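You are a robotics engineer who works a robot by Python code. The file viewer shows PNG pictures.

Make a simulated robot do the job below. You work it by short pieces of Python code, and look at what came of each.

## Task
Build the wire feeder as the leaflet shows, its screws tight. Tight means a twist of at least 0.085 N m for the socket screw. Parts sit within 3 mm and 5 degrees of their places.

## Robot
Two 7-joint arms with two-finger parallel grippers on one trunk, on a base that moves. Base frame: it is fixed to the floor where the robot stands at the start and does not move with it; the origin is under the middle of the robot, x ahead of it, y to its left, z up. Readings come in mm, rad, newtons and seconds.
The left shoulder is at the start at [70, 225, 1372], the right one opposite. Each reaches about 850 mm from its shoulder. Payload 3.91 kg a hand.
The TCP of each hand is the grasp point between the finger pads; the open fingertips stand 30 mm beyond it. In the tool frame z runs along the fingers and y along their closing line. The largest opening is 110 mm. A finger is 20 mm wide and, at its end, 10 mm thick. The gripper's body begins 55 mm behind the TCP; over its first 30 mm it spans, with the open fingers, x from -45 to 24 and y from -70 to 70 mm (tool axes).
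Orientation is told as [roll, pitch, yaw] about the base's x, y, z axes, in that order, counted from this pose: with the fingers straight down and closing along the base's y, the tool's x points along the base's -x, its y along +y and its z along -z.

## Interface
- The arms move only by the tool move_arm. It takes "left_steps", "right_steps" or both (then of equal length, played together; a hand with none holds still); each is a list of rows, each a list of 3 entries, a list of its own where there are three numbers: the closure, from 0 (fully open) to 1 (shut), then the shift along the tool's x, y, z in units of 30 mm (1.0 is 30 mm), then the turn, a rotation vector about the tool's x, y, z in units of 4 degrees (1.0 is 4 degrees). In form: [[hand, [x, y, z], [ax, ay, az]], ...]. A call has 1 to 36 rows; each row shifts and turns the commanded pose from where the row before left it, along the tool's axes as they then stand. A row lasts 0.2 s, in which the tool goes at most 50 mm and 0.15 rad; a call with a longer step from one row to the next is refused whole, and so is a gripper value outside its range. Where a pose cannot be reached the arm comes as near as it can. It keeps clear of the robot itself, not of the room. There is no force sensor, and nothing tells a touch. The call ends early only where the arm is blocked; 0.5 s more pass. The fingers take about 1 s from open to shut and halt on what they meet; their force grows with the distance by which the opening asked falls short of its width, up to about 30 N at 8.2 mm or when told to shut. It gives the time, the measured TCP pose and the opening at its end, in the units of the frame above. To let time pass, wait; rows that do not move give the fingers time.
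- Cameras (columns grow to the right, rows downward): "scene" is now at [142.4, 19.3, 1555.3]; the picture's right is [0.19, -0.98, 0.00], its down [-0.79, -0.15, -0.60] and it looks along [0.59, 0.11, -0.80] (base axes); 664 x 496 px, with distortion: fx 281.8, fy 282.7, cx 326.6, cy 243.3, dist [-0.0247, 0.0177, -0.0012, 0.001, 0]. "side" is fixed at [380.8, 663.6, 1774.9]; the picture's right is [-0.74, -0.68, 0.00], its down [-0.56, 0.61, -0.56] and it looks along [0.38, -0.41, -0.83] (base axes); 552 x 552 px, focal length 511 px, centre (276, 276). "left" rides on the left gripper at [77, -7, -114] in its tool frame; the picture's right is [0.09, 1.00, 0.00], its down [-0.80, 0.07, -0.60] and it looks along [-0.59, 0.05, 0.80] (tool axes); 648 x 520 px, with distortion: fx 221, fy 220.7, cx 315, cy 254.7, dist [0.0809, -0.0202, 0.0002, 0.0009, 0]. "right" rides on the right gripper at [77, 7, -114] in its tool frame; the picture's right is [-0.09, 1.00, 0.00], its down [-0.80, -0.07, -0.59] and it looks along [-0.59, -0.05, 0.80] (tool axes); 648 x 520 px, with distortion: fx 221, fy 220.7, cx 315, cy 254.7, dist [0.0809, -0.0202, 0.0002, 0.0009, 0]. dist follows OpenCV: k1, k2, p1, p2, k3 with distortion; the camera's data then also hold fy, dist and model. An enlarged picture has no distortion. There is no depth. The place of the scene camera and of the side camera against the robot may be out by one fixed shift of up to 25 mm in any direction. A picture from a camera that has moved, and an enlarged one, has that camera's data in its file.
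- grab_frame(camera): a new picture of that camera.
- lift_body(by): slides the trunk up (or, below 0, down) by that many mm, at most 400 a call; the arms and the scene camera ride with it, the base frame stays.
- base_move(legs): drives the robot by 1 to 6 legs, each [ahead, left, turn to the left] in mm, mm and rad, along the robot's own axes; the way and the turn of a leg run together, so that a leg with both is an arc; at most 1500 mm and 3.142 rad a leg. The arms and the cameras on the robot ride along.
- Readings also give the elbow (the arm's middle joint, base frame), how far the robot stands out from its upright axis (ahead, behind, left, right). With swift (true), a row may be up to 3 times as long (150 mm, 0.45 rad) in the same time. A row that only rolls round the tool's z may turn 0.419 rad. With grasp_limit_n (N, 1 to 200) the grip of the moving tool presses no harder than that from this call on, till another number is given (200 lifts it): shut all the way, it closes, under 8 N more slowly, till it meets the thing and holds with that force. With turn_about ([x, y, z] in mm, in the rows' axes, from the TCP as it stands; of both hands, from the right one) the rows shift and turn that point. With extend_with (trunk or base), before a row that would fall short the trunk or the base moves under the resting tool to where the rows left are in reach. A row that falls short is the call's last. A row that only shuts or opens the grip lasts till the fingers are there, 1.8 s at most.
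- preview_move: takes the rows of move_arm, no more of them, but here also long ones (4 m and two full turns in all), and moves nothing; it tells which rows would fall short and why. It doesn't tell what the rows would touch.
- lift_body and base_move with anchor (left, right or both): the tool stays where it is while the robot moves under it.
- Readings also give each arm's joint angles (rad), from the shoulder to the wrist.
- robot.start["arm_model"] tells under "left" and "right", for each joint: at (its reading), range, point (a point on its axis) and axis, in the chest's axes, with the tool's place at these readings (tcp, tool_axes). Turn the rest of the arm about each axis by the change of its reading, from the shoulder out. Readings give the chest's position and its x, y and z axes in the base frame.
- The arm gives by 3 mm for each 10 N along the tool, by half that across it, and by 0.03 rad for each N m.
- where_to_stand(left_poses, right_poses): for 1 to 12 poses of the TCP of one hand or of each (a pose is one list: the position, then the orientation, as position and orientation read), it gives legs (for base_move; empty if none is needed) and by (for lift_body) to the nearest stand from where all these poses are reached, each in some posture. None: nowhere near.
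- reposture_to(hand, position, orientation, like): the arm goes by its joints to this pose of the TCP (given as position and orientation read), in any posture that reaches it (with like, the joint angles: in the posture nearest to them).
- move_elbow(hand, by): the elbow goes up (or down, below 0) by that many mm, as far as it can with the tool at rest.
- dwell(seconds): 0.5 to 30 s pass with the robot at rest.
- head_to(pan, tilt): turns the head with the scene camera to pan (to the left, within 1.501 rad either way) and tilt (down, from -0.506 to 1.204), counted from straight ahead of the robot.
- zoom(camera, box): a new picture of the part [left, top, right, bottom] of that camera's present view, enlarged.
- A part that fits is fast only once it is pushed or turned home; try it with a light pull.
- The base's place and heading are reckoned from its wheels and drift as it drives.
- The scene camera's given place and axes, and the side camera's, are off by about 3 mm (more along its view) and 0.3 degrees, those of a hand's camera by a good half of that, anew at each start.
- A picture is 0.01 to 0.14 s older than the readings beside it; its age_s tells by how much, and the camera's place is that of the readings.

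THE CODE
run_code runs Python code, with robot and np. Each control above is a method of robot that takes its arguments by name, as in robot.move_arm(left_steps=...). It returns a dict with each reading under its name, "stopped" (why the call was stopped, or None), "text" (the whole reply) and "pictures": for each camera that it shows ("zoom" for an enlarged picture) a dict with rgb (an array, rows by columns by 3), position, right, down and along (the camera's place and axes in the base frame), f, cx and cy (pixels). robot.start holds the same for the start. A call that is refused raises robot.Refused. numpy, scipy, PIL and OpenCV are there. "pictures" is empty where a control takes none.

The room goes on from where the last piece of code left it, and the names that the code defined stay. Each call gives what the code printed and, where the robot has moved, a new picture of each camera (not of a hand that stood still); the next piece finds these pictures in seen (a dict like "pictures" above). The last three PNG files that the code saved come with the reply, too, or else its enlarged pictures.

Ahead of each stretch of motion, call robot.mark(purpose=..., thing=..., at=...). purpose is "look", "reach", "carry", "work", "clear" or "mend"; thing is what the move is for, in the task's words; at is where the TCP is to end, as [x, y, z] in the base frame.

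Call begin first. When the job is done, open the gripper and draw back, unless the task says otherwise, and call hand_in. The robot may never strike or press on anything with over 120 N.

Request:
begin()

```text
The code runs in /workdir/runs/start0.
time_s: 0.0
left_position: [402.5, 317.8, 1125.6]
left_orientation: [-0.003, 0.001, 0.0]
left_width: 110.0
left_joint angles: [-0.595, 2.154, 0.435, 2.117, -1.115, 0.279, 2.477]
left_elbow: [182.3, 471.3, 1506.3]
right_position: [375.1, 10.7, 1014.4]
right_orientation: [-0.001, 0.003, 0.0]
right_width: 109.5
right_joint angles: [0.051, -0.079, -0.625, 1.909, -0.084, -1.995, 0.703]
right_elbow: [99.7, -191.7, 1077.2]
trunk travel left (down, up): [-867.0, 73.0]
robot x, y, heading: [-2.1, -0.3, 0.002]
stands out: [454.0, 265.0, 555.0, 284.0]
chest position: [3.9, 2.5, 1371.6]
chest axes: [[1.0, 0.0, -0.003], [0.0, 1.0, -0.0017], [0.003, 0.0017, 1.0]]
head pan, tilt: [0.187, 0.923]
at 0 s; pictures: scene, right, left, side
```

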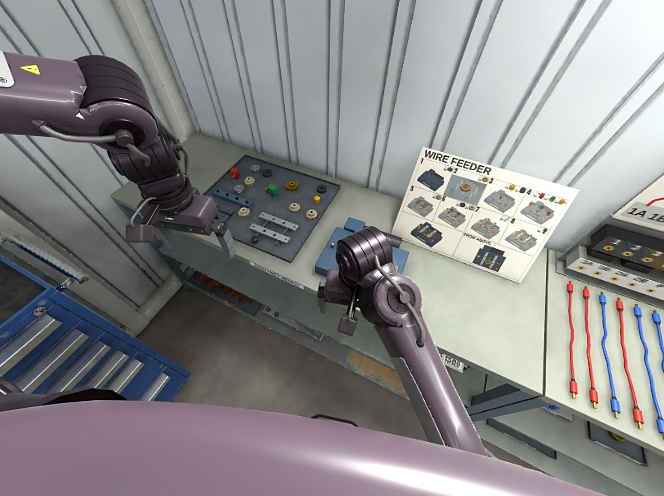

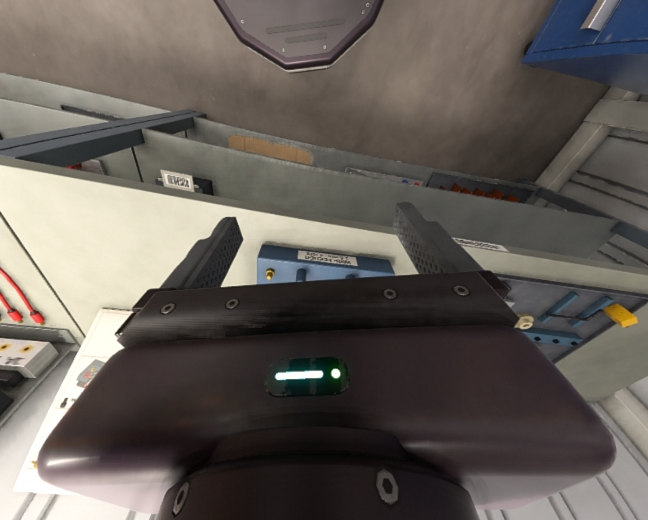

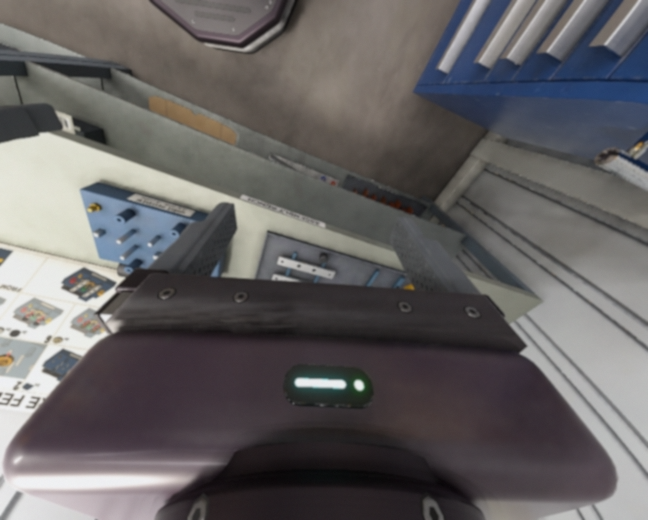

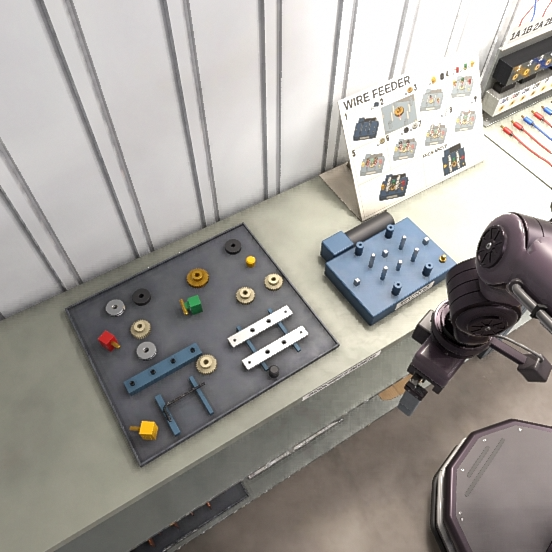

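```python
from PIL import Image
import cv2
def save(p,name):
    Image.fromarray(p['rgb']).save(name)
print(robot.start.keys())
for k,v in robot.start['pictures'].items():
    print(k,{a:b for a,b in v.items() if a!='rgb'})
z=robot.zoom(camera='scene',box=[390,135,590,290]);p=z['pictures']['zoom'];print(p['rgb'].shape,{a:b for a,b in p.items() if a!='rgb'});save(p,'a.png')
z=robot.zoom(camera='side',box=[330,55,495,220]);p=z['pictures']['zoom'];print(p['rgb'].shape);save(p,'b.png')
```

```text
dict_keys(['stopped', 'text', 'time_s', 'left_position', 'left_orientation', 'left_width', 'left_joint angles', 'left_elbow', 'right_position', 'right_orientation', 'right_width', 'right_joint angles', 'right_elbow', 'trunk travel left (down, up)', 'robot x, y, heading', 'stands out', 'chest position', 'chest axes', 'head pan, tilt', 'pictures', 'arm_model'])
scene {'position': array([ 142.4,   19.3, 1555.3]), 'right': array([ 0.1856, -0.9826,  0.0011]), 'down': array([-0.7854, -0.1491, -0.6007]), 'along': array([ 0.5905,  0.1106, -0.7994]), 'f': 281.8, 'cx': 326.6, 'cy': 243.3, 'fy': 282.7, 'dist': array([-0.0247,  0.0177, -0.0012,  0.001 ,  0.    ]), 'model': 'radial', 'age_s': 0.048}
right {'position': array([ 298.8,   17.3, 1128.6]), 'right': array([ 8.610e-02,  9.963e-01, -3.000e-04]), 'down': array([ 0.8019, -0.069 ,  0.5934]), 'along': array([ 0.5913, -0.0513, -0.8049]), 'f': 221.0, 'cx': 315.0, 'cy': 254.7, 'fy': 220.7, 'dist': array([ 0.0809, -0.0202,  0.0002,  0.0009,  0.    ]), 'model': 'radial', 'age_s': 0.048}
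left {'position': array([ 325.2,  311.4, 1240.9]), 'right': array([-0.0878,  0.9961, -0.0018]), 'down': array([0.8013, 0.0717, 0.594 ]), 'along': array([ 0.5918,  0.0507, -0.8045]), 'f': 221.0, 'cx': 315.0, 'cy': 254.7, 'fy': 220.7, 'dist': array([ 0.0809, -0.0202,  0.0002,  0.0009,  0.    ]), 'model': 'radial', 'age_s': 0.022}
side {'position': array([ 380.8,  663.6, 1774.9]), 'right': array([-0.736, -0.677,  0.   ]), 'down': array([-0.5619,  0.6109, -0.5577]), 'along': array([ 0.3776, -0.4105, -0.83  ]), 'f': 511.1, 'cx': 276.0, 'cy': 276.0, 'age_s': 0.035}
(498, 664, 3) {'position': array([ 142.4,   19.3, 1555.3]), 'right': array([ 0.1856, -0.9826,  0.0011]), 'down': array([-0.7854, -0.1491, -0.6007]), 'along': array([ 0.5905,  0.1106, -0.7994]), 'f': 901.7, 'cx': -193.2, 'cy': 346.9, 'age_s': 0.048}
(552, 552, 3)
at 0 s; pictures: a.png, b.png
```

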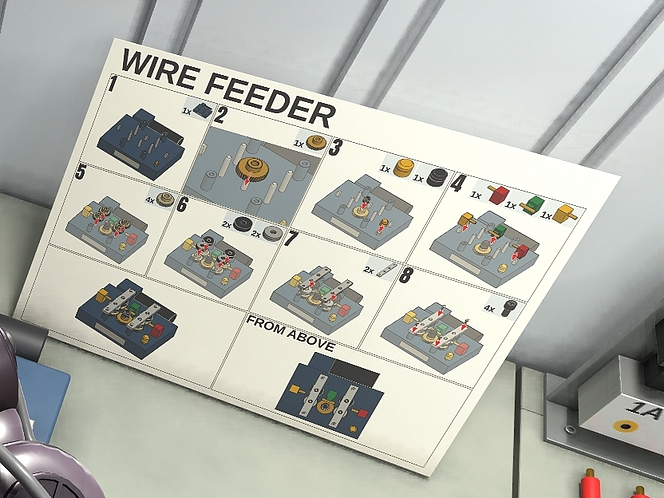

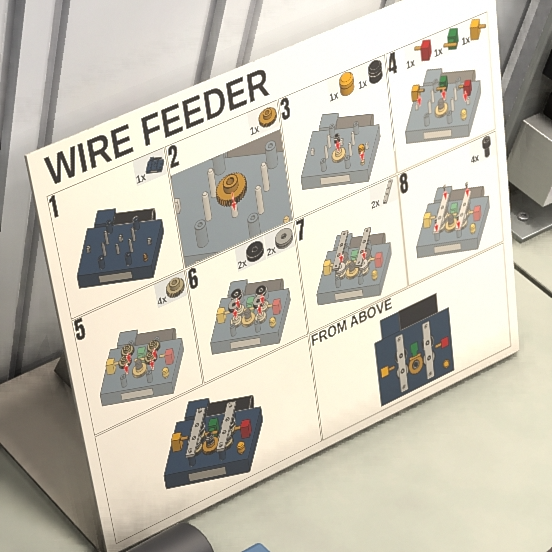

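```python
def zm(cam,box):
    z=robot.zoom(camera=cam,box=[int(b) for b in box]);return z['pictures']['zoom']
def tile(ps,name,cols=2,scale=1):
    ims=[p['rgb'] if isinstance(p,dict) else p for p in ps]
    h=max(i.shape[0] for i in ims);w=max(i.shape[1] for i in ims)
    rows=(len(ims)+cols-1)//cols
    out=np.zeros((h*rows,w*cols,3),np.uint8)
    for k,i in enumerate(ims):
        out[(k//cols)*h:(k//cols)*h+i.shape[0],(k%cols)*w:(k%cols)*w+i.shape[1]]=i
    if scale!=1: out=cv2.resize(out,None,fx=scale,fy=scale,interpolation=cv2.INTER_CUBIC)
    Image.fromarray(out).save(name)
ps=[zm('side',[cx-22,cy-22,cx+22,cy+22]) for cx,cy in [(366,124),(399,110),(432,95),(462,82),(372,160),(405,145),(436,130),(465,115)]]
tile(ps[:4],'a.png');tile(ps[4:],'b.png')
ps=[zm('side',[cx-22,cy-22,cx+22,cy+22]) for cx,cy in [(394,186),(454,160)]]
ps+=[zm('scene',[cx-24,cy-18,cx+24,cy+18]) for cx,cy in [(426,235),(490,259)]]
tile(ps,'c.png')
```

```text
at 0 s; pictures: a.png, b.png, c.png
```

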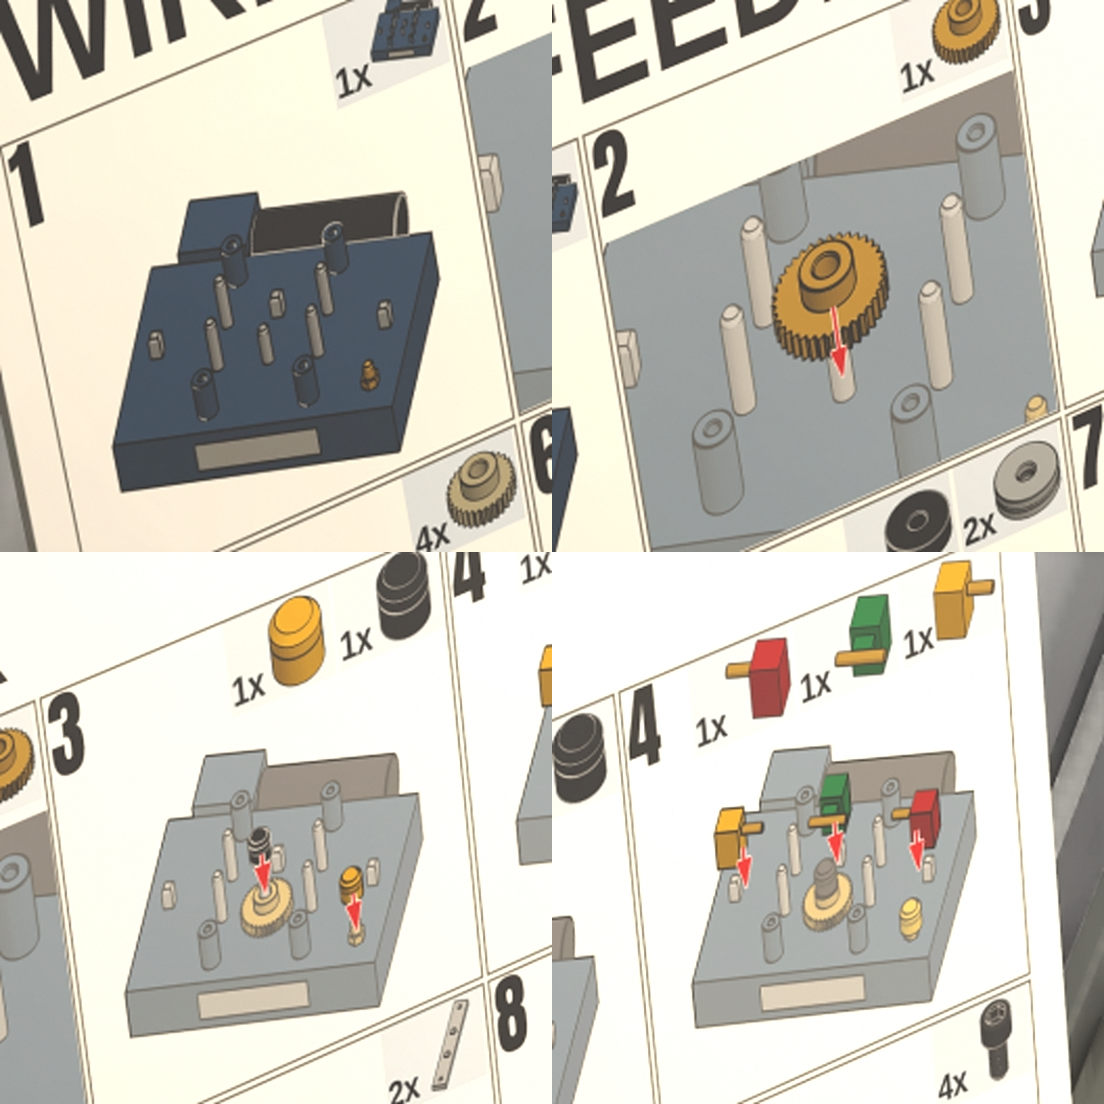

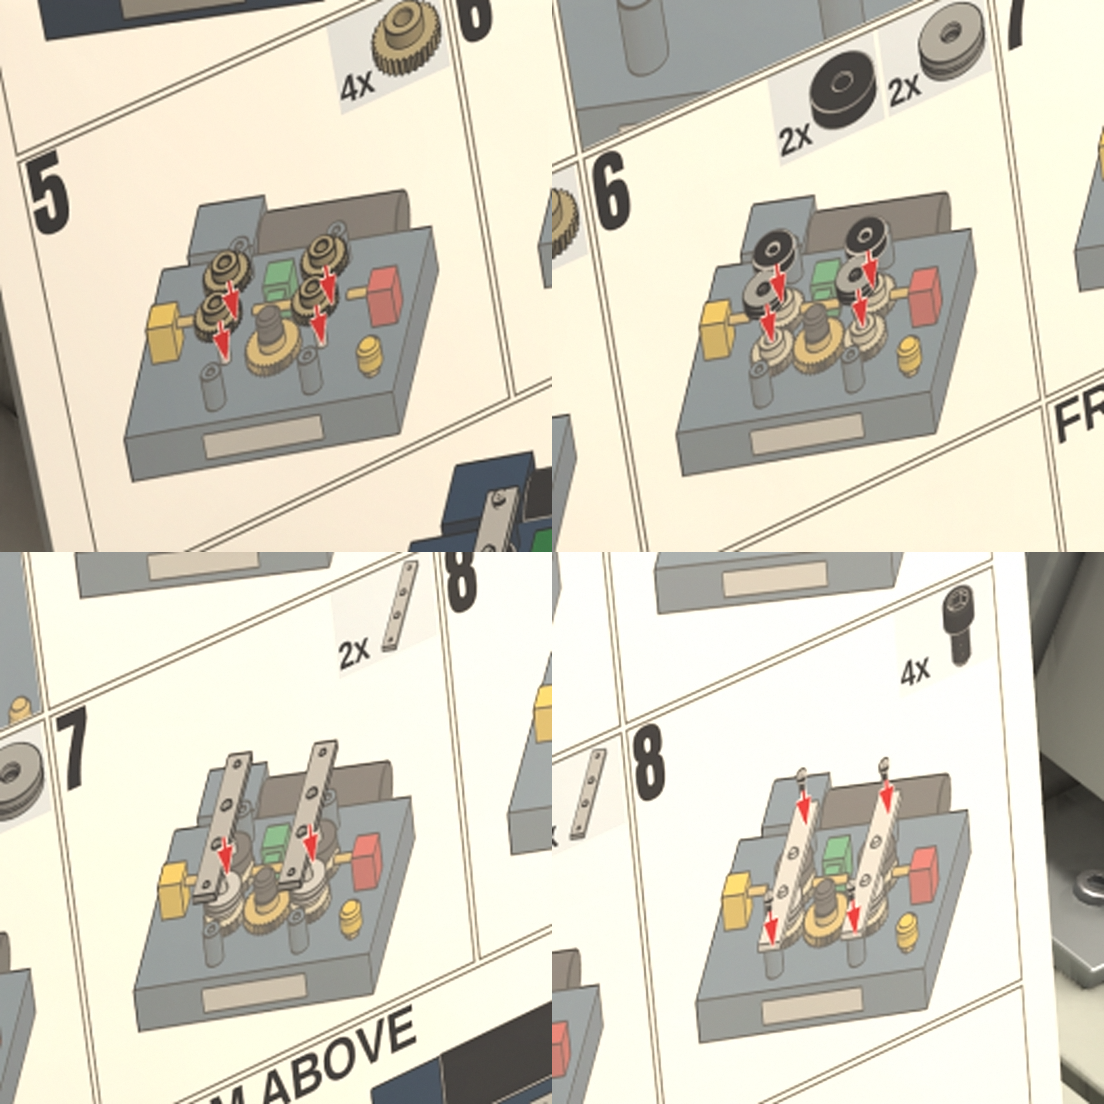

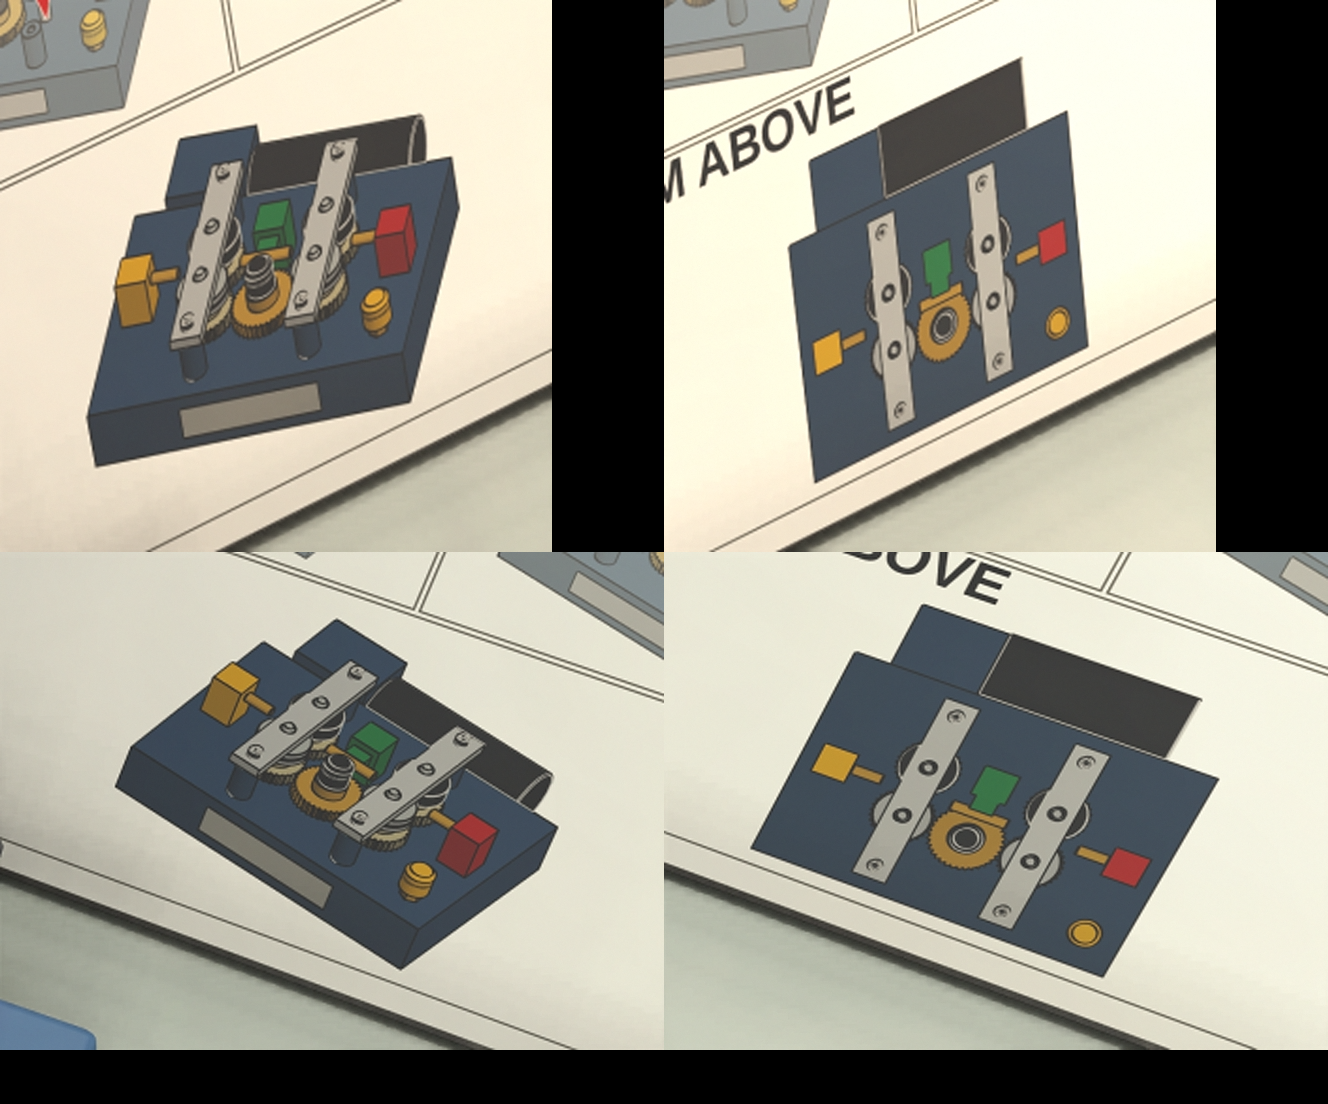

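```python
ps=[zm('side',b) for b in [[90,260,190,360],[170,225,290,345],[100,335,230,465],[215,280,325,390]]]
tile(ps,'a.png')
ps=[zm('side',b) for b in [[315,195,465,345],[345,215,435,305]]]+[zm('scene',b) for b in [[200,150,345,265],[305,200,425,290]]]
tile(ps,'b.png')
```

```text
at 0 s; pictures: a.png, b.png
```

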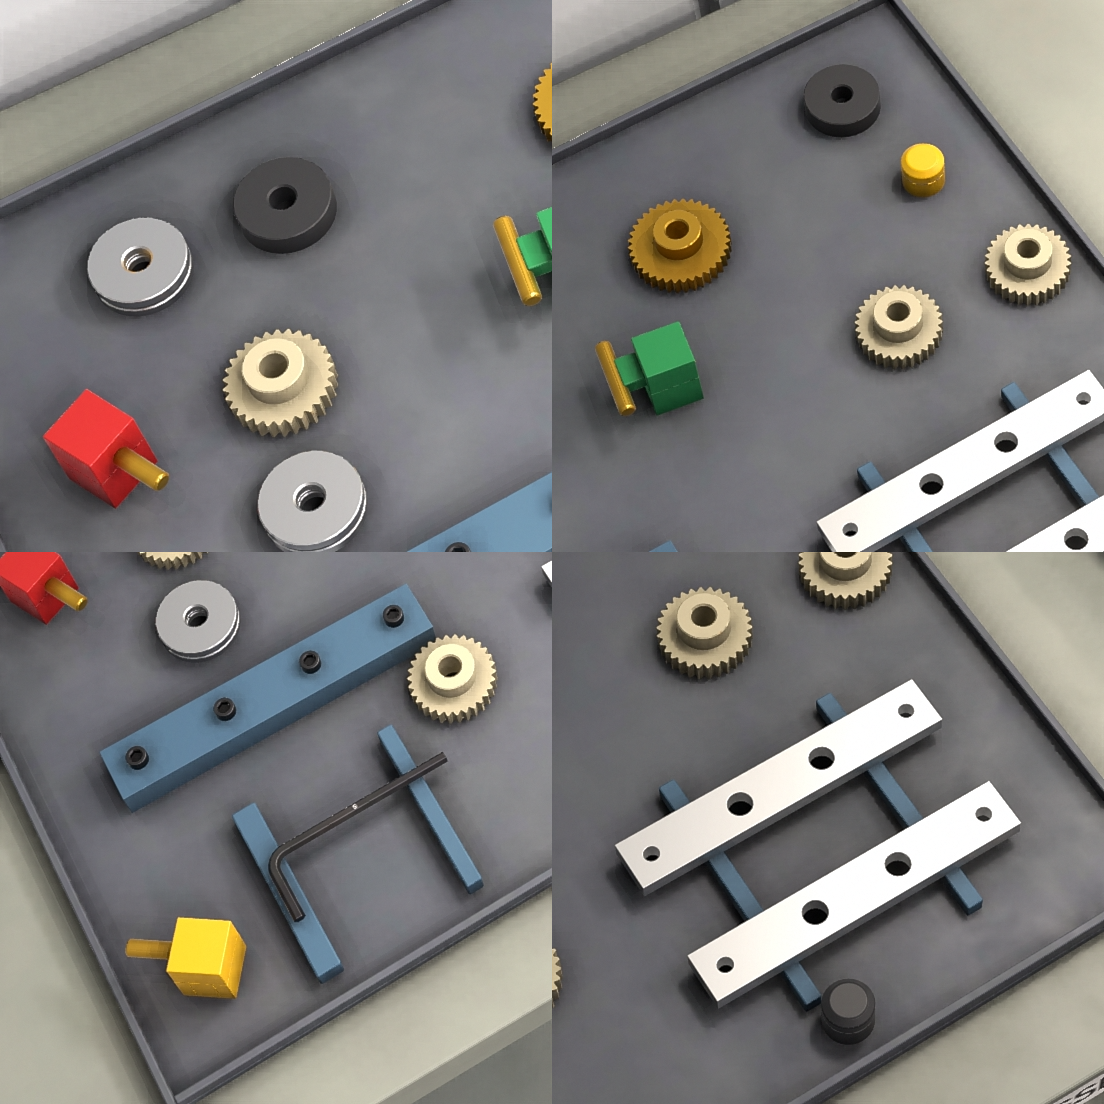

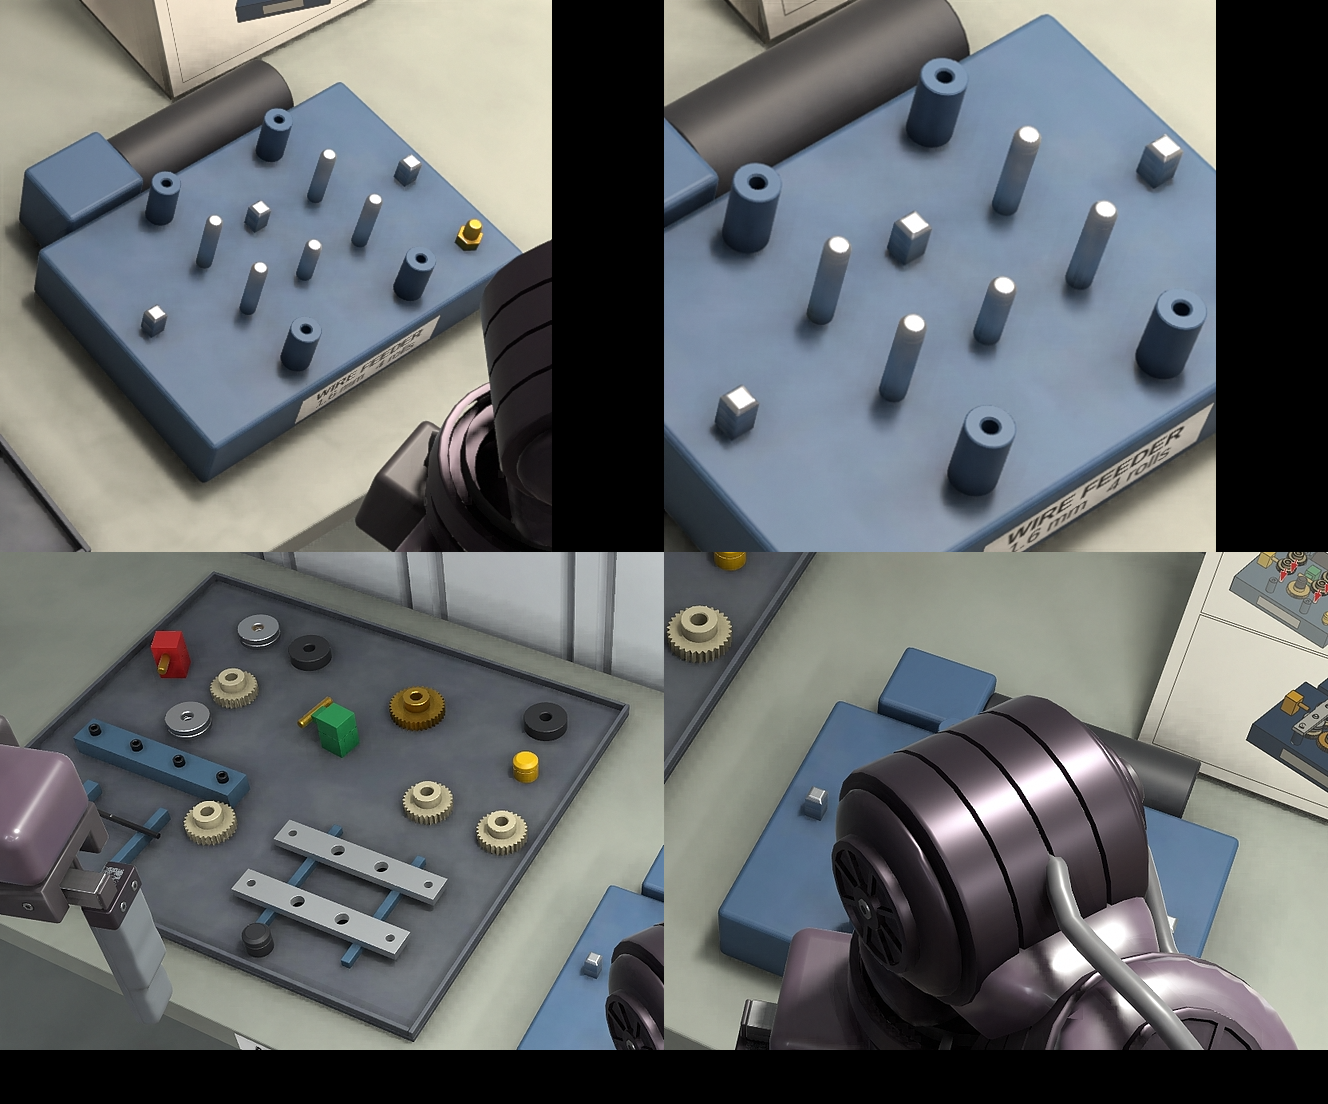

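```python
import time, json
from scipy.spatial.transform import Rotation as Rot
from scipy.optimize import least_squares
np.set_printoptions(precision=3,suppress=True,linewidth=150)
print(robot.start['arm_model'])
def Rcam(p):
    R=np.array([p['right'],p['down'],p['along']],float)
    u,s,vt=np.linalg.svd(R);return u@vt
def K(p): return np.array([[p['f'],0,p['cx']],[0,p.get('fy',p['f']),p['cy']],[0,0,1.]])
def proj(p,X):
    X=np.atleast_2d(np.array(X,float));c=(X-p['position'])@Rcam(p).T
    d=np.array(p.get('dist',np.zeros(5)),float)
    uv,_=cv2.projectPoints(c,np.zeros(3),np.zeros(3),K(p),d);return uv.reshape(-1,2)
def ray(p,uv):
    d=np.array(p.get('dist',np.zeros(5)),float)
    n=cv2.undistortPoints(np.array(uv,float).reshape(-1,1,2),K(p),d).reshape(-1,2)
    r=np.c_[n,np.ones(len(n))]@Rcam(p);return r/np.linalg.norm(r,axis=1)[:,None]
def onz(p,uv,z):
    r=ray(p,uv);t=(z-p['position'][2])/r[:,2];return p['position']+r*t[:,None]
def tri(obs):
    A=np.zeros((3,3));b=np.zeros(3);L=[]
    for p,uv in obs:
        r=ray(p,uv)[0];M=np.eye(3)-np.outer(r,r);A+=M;b+=M@p['position'];L.append((M,p['position']))
    X=np.linalg.solve(A,b);return X,[np.linalg.norm(M@(X-c)) for M,c in L]
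sd=[zm('side',b) for b in [[90,260,190,360],[170,225,290,345],[100,335,230,465],[215,280,325,390],[315,195,465,345]]]
sc=[zm('scene',b) for b in [[200,150,345,265],[305,200,425,290]]]
o=np.array
pairs={'steelA':((0,(137,260)),(0,(258,627-552))),'blackA':((0,(282,197)),(0,(309,648-552))),'blackB':((1,(842-552,94)),(0,(546,716-552))),
'brass':((1,(677-552,230)),(0,(417,696-552))),'gear1':((1,(898-552,311)),(0,(427,791-552))),'gear2':((1,(1028-552,248)),(0,(502,821-552))),
'barA1':((3,(651-552,853-552)),(0,(293,832-552))),'barA4':((3,(905-552,710-552)),(0,(428,884-552))),
'barB1':((3,(725-552,964-552)),(0,(250,883-552))),'barB4':((3,(983-552,814-552)),(0,(390,937-552))),
'trayfar':((1,(893-552,2)),(0,(627,708-552))),'peg':((4,(155,314)),(1,(817-664,796-552))),
'scr1':((2,(137,756-552)),(0,(94,728-552))),'scr4':((2,(393,615-552)),(0,(222,775-552)))}
for k,((i,a),(j,b)) in pairs.items():
    print(k,*tri([(sd[i],a),(sc[j],b)]))
```

```text
{'left': {'at': [-0.59498, 2.15391, 0.43459, 2.11656, -1.11474, 0.27855, 2.47645], 'range': [[-1.15192, 2.96706], [-0.40143, 2.56563], [-2.56563, 2.56563], [0.03491, 2.51327], [-1.46608, 1.46608], [-2.00713, 2.00713], [-3.00197, 3.00197]], 'point': [[65.9, 152.7, 0.6], [65.9, 222.7, 0.8], [93.6, 297.7, 42.0], [177.0, 468.3, 134.0], [377.8, 300.4, 19.4], [394.4, 313.3, -52.6], [394.7, 313.4, -107.6]], 'axis': [[0.0, -1.0, -0.0017], [0.8299, 0.0009, -0.558], [-0.3072, -0.834, -0.4583], [-0.0732, 0.5009, -0.8624], [-0.7551, -0.5927, -0.2802], [-0.6172, 0.7868, -0.0013], [-0.0051, -0.0024, 1.0]], 'slides': [False, False, False, False, False, False, False], 'tcp': [395.4, 313.7, -242.6], 'tool_axes': [[-1.0, 0.0, -0.0051], [0.0, 1.0, 0.0024], [0.0051, 0.0024, -1.0]]}, 'right': {'at': [0.05009, -0.07802, -0.62413, 1.90991, -0.0836, -1.99543, 0.70354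], 'range': [[-1.15192, 2.96706], [-0.40143, 2.56563], [-2.56563, 2.56563], [0.03491, 2.51327], [-1.46608, 1.46608], [-2.00713, 2.00713], [-3.00197, 3.00197]], 'point': [[65.9, -157.3, 0.1], [65.9, -227.3, 0.0], [70.7, -220.2, -89.6], [97.9, -191.8, -296.8], [316.4, -37.4, -196.6], [368.4, 6.7, -165.3], [368.7, 6.8, -220.3]], 'axis': [[0.0, -1.0, -0.0017], [-0.9986, 0.0001, -0.0531], [0.0529, 0.0796, -0.9954], [0.5869, -0.809, -0.0335], [0.3187, 0.2688, -0.909], [0.6469, -0.7625, 0.0013], [0.005, 0.0025, -1.0]], 'slides': [False, False, False, False, False, False, False], 'tcp': [369.3, 7.2, -355.3], 'tool_axes': [[-1.0, 0.0, -0.005], [0.0, 1.0, 0.0025], [0.005, 0.0025, -1.0]]}}
steelA [1021.321  485.699  813.342] [np.float64(0.031825560151361024), np.float64(0.03182556015146118)]
blackA [1002.111  428.497  812.657] [np.float64(0.4166110754821909), np.float64(0.4166110754821604)]
blackB [953.402 191.372 810.538] [np.float64(0.016710493390571155), np.float64(0.016710493391040734)]
brass [948.809 308.993 818.48 ] [np.float64(0.11229903372580563), np.float64(0.11229903372532878)]
gear1 [835.288 269.581 818.871] [np.float64(0.5227678848125885), np.float64(0.5227678848125004)]
gear2 [814.509 200.279 817.729] [np.float64(0.5723933598516703), np.float64(0.5723933598515532)]
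barA1 [770.786 366.437 817.031] [np.float64(0.3383086124510749), np.float64(0.3383086124510057)]
barA4 [739.231 243.819 815.199] [np.float64(0.761833109124314), np.float64(0.7618331091244067)]
barB1 [712.373 381.994 817.638] [np.float64(1.1717342830824782), np.float64(1.1717342830825315)]
barB4 [681.579 258.973 815.502] [np.float64(0.573956957814666), np.float64(0.5739569578144817)]
trayfar [984.551 123.524 801.768] [np.float64(2.050532230509425), np.float64(2.0505322305097056)]
peg [663.218  97.123 851.699] [np.float64(0.833012693515435), np.float64(0.8330126935154786)]
scr1 [848.14  571.447 826.276] [np.float64(0.42592299324656296), np.float64(0.4259229932467119)]
scr4 [815.463 442.684 824.471] [np.float64(0.1345458374609719), np.float64(0.13454583746102822)]
at 0 s; pictures: 028_zoom.png, 029_zoom.png, 030_zoom.png
```

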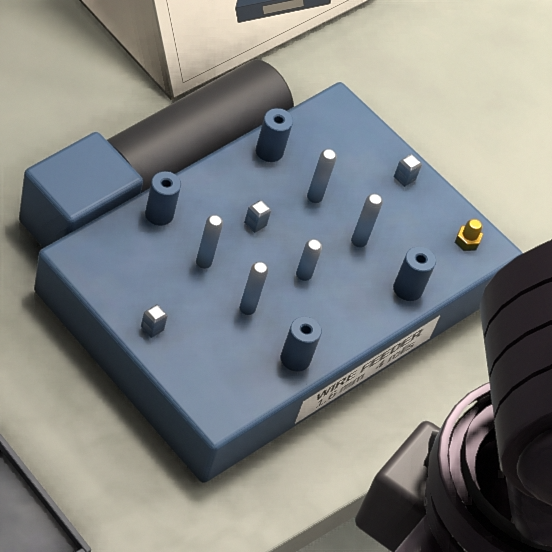

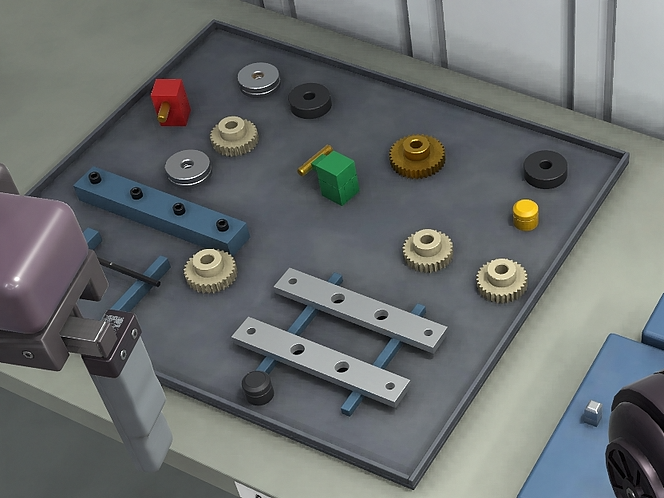

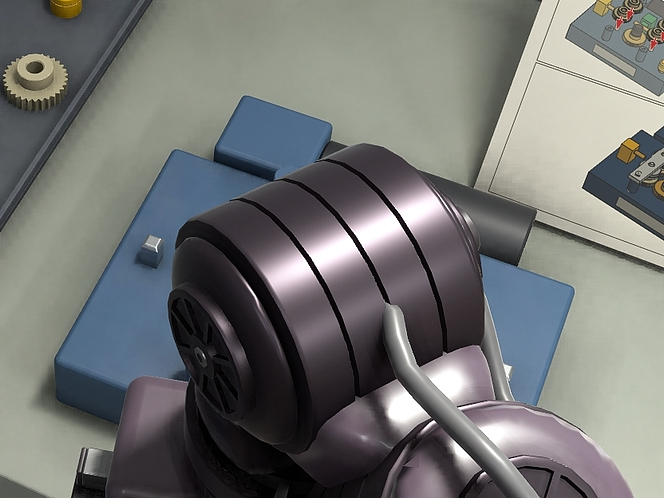

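```python
hl=[zm('left',b) for b in [[65,170,205,282],[250,215,420,351]]]
hr=[zm('right',b) for b in [[245,215,405,343],[490,255,645,379]]]
tile(hl+hr,'a.png')
g=[zm('side',[380,300,500,420]),zm('scene',[110,165,250,270]),zm('scene',[300,255,400,340]),zm('side',[400,400,552,552])]
tile(g,'b.png')
print([p['rgb'].shape for p in hl+hr+g])
```

```text
[(520, 648, 3), (520, 648, 3), (520, 648, 3), (520, 648, 3), (552, 552, 3), (498, 664, 3), (498, 664, 3), (552, 552, 3)]
at 0 s; pictures: a.png, b.png
```

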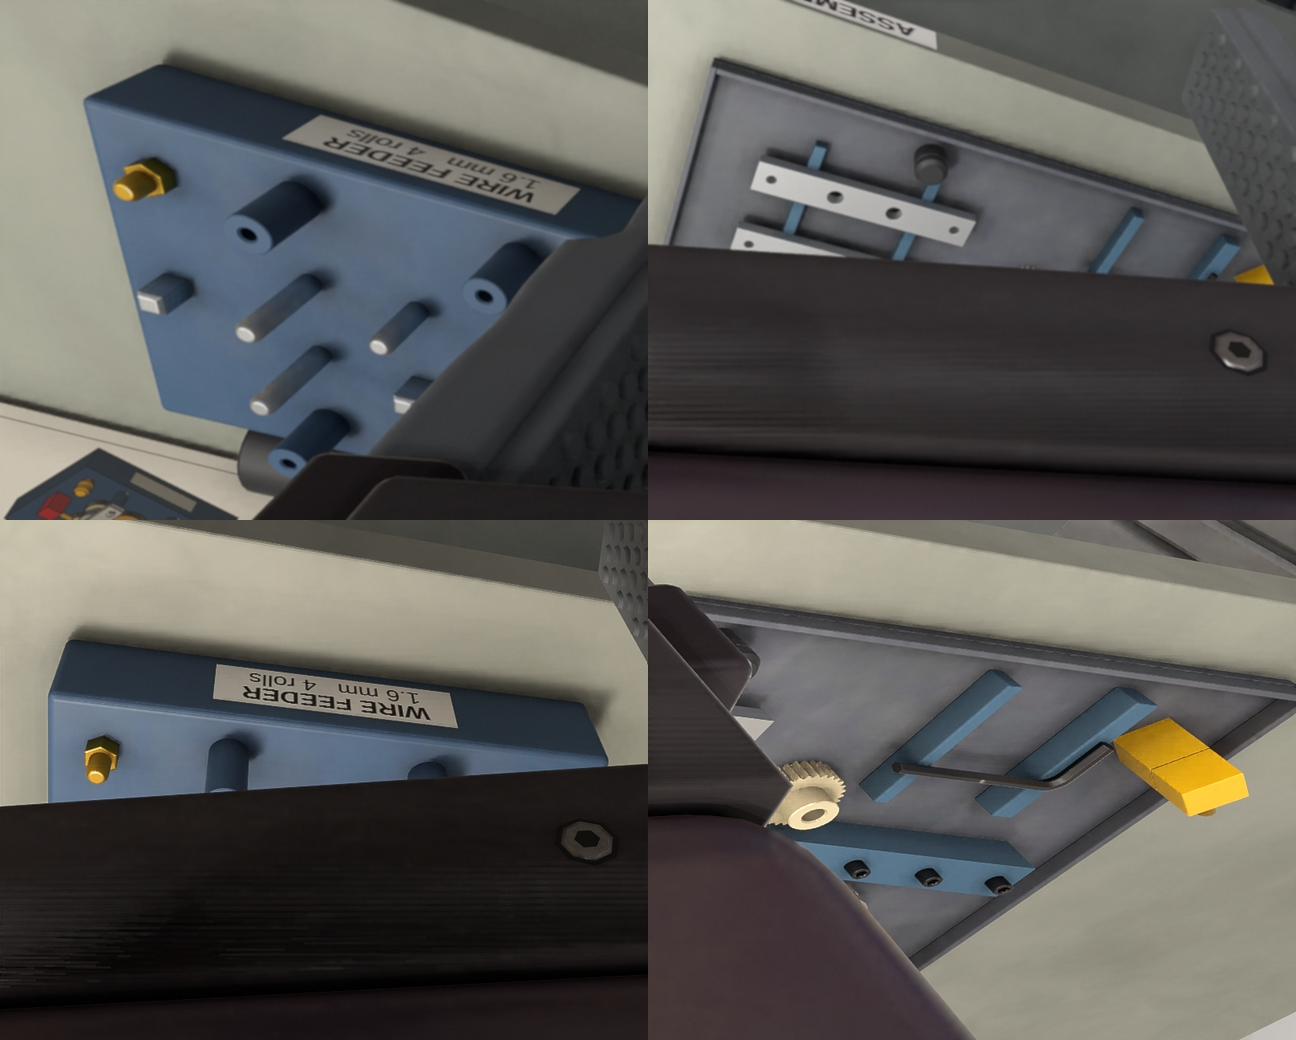

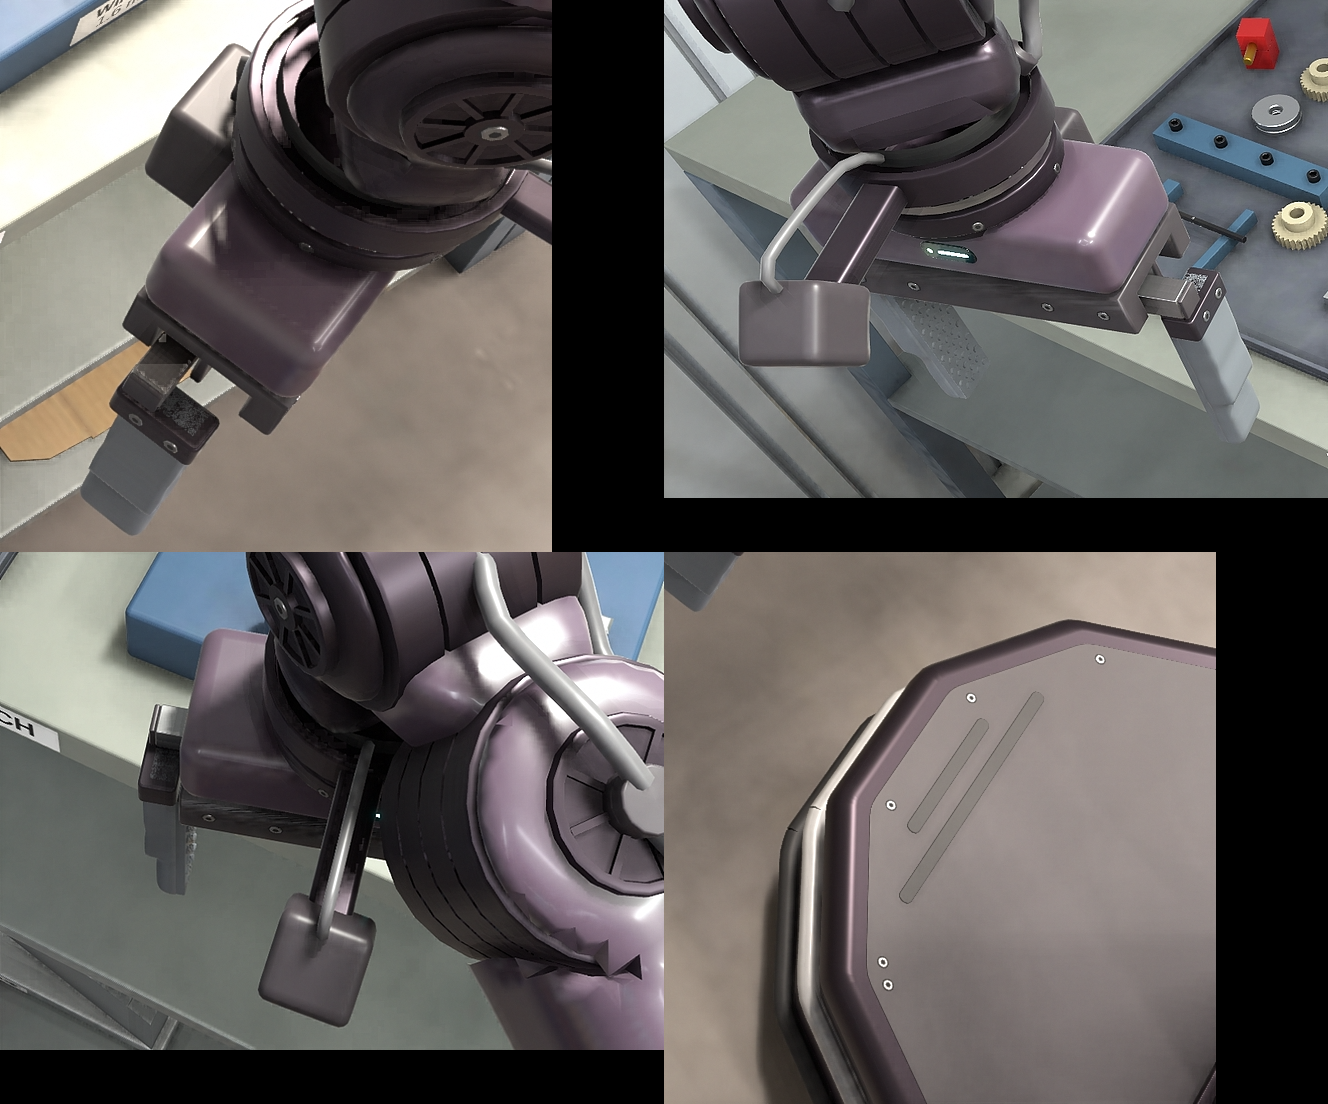

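```python
def sh(p,s):
    q=dict(p);q['position']=p['position']+s;return q
P0={'barB1':[(hl[1],(305,230)),(sd[3],(173,412)),(sc[0],(250,331))],
'barB4':[(hl[1],(123,180)),(sd[3],(431,262)),(sc[0],(390,385))],
'barA4':[(hl[1],(100,244)),(sd[3],(353,158)),(sc[0],(428,332))],
'nip':[(hl[0],(123,190)),(hr[0],(98,256)),(sd[4],(474,224))],
'postFR':[(hl[0],(247,233)),(sd[4],(421,258))],'postFL':[(hl[0],(484,296)),(sd[4],(305,328))],'postRR':[(hl[0],(289,463)),(sd[4],(278,119))],
'pinFR':[(hl[0],(244,334)),(sd[4],(375,199))],'pinRR':[(hl[0],(259,408)),(sd[4],(329,154))],'pinC':[(hl[0],(379,346)),(sd[4],(314,245))],
'pegR':[(hl[0],(150,302)),(sd[4],(412,162))],
'gear3':[(hr[1],(165,295)),(sd[2],(450,113)),(sc[0],(208,258))],
'scr1':[(hr[1],(355,369)),(sd[2],(137,204)),(sc[0],(94,176))]}
fixed=lambda p: any(p is q for q in sd+sc)
def res(s):
    r=[]
    for k,ob in P0.items():
        ob2=[(sh(p,s) if fixed(p) else p,uv) for p,uv in ob]
        X,_=tri(ob2)
        for p,uv in ob2:
            d=ray(p,uv)[0];e=X-p['position'];r+=list(e-d*(e@d))
    return np.array(r)
S0=least_squares(res,np.zeros(3)).x;print(S0,np.abs(res(S0)).max())
for k,ob in P0.items():
    print(k,*tri([(sh(p,S0) if fixed(p) else p,uv) for p,uv in ob]))
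side0=sh(robot.start['pictures']['side'],S0);scene0=sh(robot.start['pictures']['scene'],S0)
zt=tri([(sh(sd[1],S0),(341,2)),(sh(sc[0],S0),(627,156))])[0];print(zt)
for z in [785,795]:
    print('edge',onz(side0,[(50,548),(300,402),(420,332)],z),onz(scene0,[(112,194),(545,392)],z))
```

```text
[-10.694  -1.043  -8.887] 1.5629559069620882
barB1 [701.653 381.077 809.986] [np.float64(1.1463415717196173), np.float64(0.7443973709978136), np.float64(1.7725942398153673)]
barB4 [671.068 258.503 807.838] [np.float64(1.6138026988338303), np.float64(0.3882958642409009), np.float64(1.4732494510542118)]
barA4 [728.53  243.181 807.711] [np.float64(1.4418799950141123), np.float64(0.3037484530296142), np.float64(1.5797980835745424)]
nip [548.819 -83.79  847.52 ] [np.float64(1.2192594550925353), np.float64(1.621391406465577), np.float64(0.9721082900120627)]
postFR [556.589 -30.44  861.446] [np.float64(0.08144086603258685), np.float64(0.08144086603262418)]
postFL [578.187  57.069 862.185] [np.float64(0.1958164611110786), np.float64(0.19581646111106554)]
postRR [679.081 -58.138 864.048] [np.float64(0.3854104145042246), np.float64(0.3854104145042753)]
pinFR [597.403 -38.44  874.972] [np.float64(0.5278352823994117), np.float64(0.5278352823995895)]
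pinRR [636.697 -47.556 875.55 ] [np.float64(0.44560258284297205), np.float64(0.445602582842853)]
pinC [608.071   4.957 862.359] [np.float64(0.144600303470014), np.float64(0.14460030347010444)]
pegR [603.478 -98.4   848.408] [np.float64(0.22002273477581327), np.float64(0.22002273477569695)]
gear3 [767.573 440.508 809.455] [np.float64(1.83292050835786), np.float64(1.1795360020005419), np.float64(1.6223132807262508)]
scr1 [839.311 570.941 813.484] [np.float64(1.6910122297911017), np.float64(1.1824534062734222), np.float64(1.9770238883189915)]
[973.857 122.481 792.881]
edge [[721.816 848.841 785.   ]
 [577.456 366.814 785.   ]
 [489.719  74.377 785.   ]] [[ 772.996  996.561  785.   ]
 [ 348.431 -482.556  785.   ]]
edge [[718.231 846.942 795.   ]
 [575.343 369.829 795.   ]
 [488.499  80.373 795.   ]] [[ 764.573  983.713  795.   ]
 [ 345.584 -475.978  795.   ]]
at 0 s; pictures: none, as the robot has not moved
```

```python
AM=robot.start['arm_model']
def fk(h,q,full=False):
    m=AM[h];R=np.eye(3);t=np.zeros(3);pts=[];axs=[]
    for i in range(7):
        a=o(m['axis'][i]);a=a/np.linalg.norm(a);p=o(m['point'][i])
        pts.append(R@p+t);axs.append(R@a)
        Ri=Rot.from_rotvec(a*(q[i]-m['at'][i])).as_matrix()
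        t=R@(p-Ri@p)+t;R=R@Ri
    T=R@o(m['tcp'])+t;Rt=R@o(m['tool_axes']).T
    return (T,Rt,o(pts),o(axs)) if full else (T,Rt)
R0=np.diag([-1.,1,-1])
def rpy2R(e): return Rot.from_euler('xyz',e).as_matrix()@R0
def R2rpy(R): return Rot.from_matrix(R@R0.T).as_euler('xyz')
def Rz(a): return Rot.from_euler('z',a).as_matrix()
for h in ['left','right']:
    T,Rt,pts,axs=fk(h,AM[h]['at'],True)
    print(h,np.linalg.norm(pts[3]-pts[1]),np.linalg.norm(pts[5]-pts[3]),np.linalg.norm(T-pts[5]))
    T,Rt,pts,axs=fk(h,np.zeros(7),True);print(T,Rt,pts,axs)
print('cabinet',onz(scene0,[(190,375),(160,400)],0))
lf=sh(robot.start['pictures']['left'],0);rt=robot.start['pictures']['right']
print('cab corner',tri([(lf,(415,89)),(rt,(523,57))]),tri([(scene0,(191,373)),(rt,(523,57))]),tri([(scene0,(191,373)),(lf,(415,89))]))
# leaflet corners
for a,b in [((337,100),(423,147)),((477,55),(579,190)),((484,161),(520,283))]:
    print('leaflet',tri([(side0,a),(scene0,b)]))
print(onz(side0,[(363,221),(484,161)],787))
tile([zm('scene',[0,230,330,478]),zm('right',[0,0,324,260]),zm('right',[324,0,648,260]),zm('left',[324,0,648,260])],'a.png')
```

```text
left 300.673926372075 325.74118560599607 190.00305260705682
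[  68.38   224.097 -849.264] [[-1.     0.     0.003]
 [ 0.     1.     0.002]
 [-0.003  0.002 -1.   ]] [[  65.9    152.7      0.6  ]
 [  65.855  222.7      0.786]
 [  66.194  222.871  -89.156]
 [  86.709  223.207 -299.163]
 [  67.574  223.651 -584.256]
 [  67.795  223.777 -659.262]
 [  67.964  223.903 -714.262]] [[ 0.    -1.    -0.002]
 [ 1.    -0.     0.003]
 [-0.003 -0.002  1.   ]
 [-0.    -1.    -0.002]
 [ 1.    -0.     0.003]
 [-0.    -1.    -0.002]
 [-0.003 -0.002  1.   ]]
right 300.6235020752702 360.36752073404176 190.00278945320775
[  68.358 -225.909 -849.972] [[-1.     0.     0.003]
 [ 0.     1.     0.002]
 [-0.003  0.002 -1.   ]] [[  65.9   -157.3      0.1  ]
 [  65.901 -227.3     -0.   ]
 [  66.209 -227.215  -90.008]
 [  86.808 -226.796 -299.898]
 [  67.609 -226.291 -584.947]
 [  67.86  -226.225 -659.97 ]
 [  68.022 -226.183 -714.971]] [[ 0.    -1.    -0.002]
 [-1.     0.    -0.003]
 [ 0.003  0.002 -1.   ]
 [-0.    -1.    -0.002]
 [-1.     0.    -0.003]
 [-0.    -1.    -0.002]
 [ 0.003  0.002 -1.   ]]
cabinet [[316.758 763.463   0.   ]
 [184.013 854.555   0.   ]]
cab corner (array([301.95 , 707.761, 104.384]), [np.float64(4.195792124113752), np.float64(4.195792124113533)]) (array([303.516, 692.796, 135.141]), [np.float64(7.309284598289624), np.float64(7.309284598289593)]) (array([307.307, 691.12 , 150.029]), [np.float64(0.6031599501529994), np.float64(0.6031599501530168)])
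leaflet (array([ 916.878, -131.614, 1042.315]), [np.float64(1.363576856106494), np.float64(1.3635768561066055)])
leaflet (array([ 787.703, -519.777, 1038.42 ]), [np.float64(11.013411451025254), np.float64(11.013411451025394)])
leaflet (array([ 657.279, -491.817,  779.53 ]), [np.float64(1.0988665562051414), np.float64(1.09886655620501)])
[[ 767.774  -89.453  787.   ]
 [ 654.266 -481.708  787.   ]]
at 0 s; pictures: a.png
```

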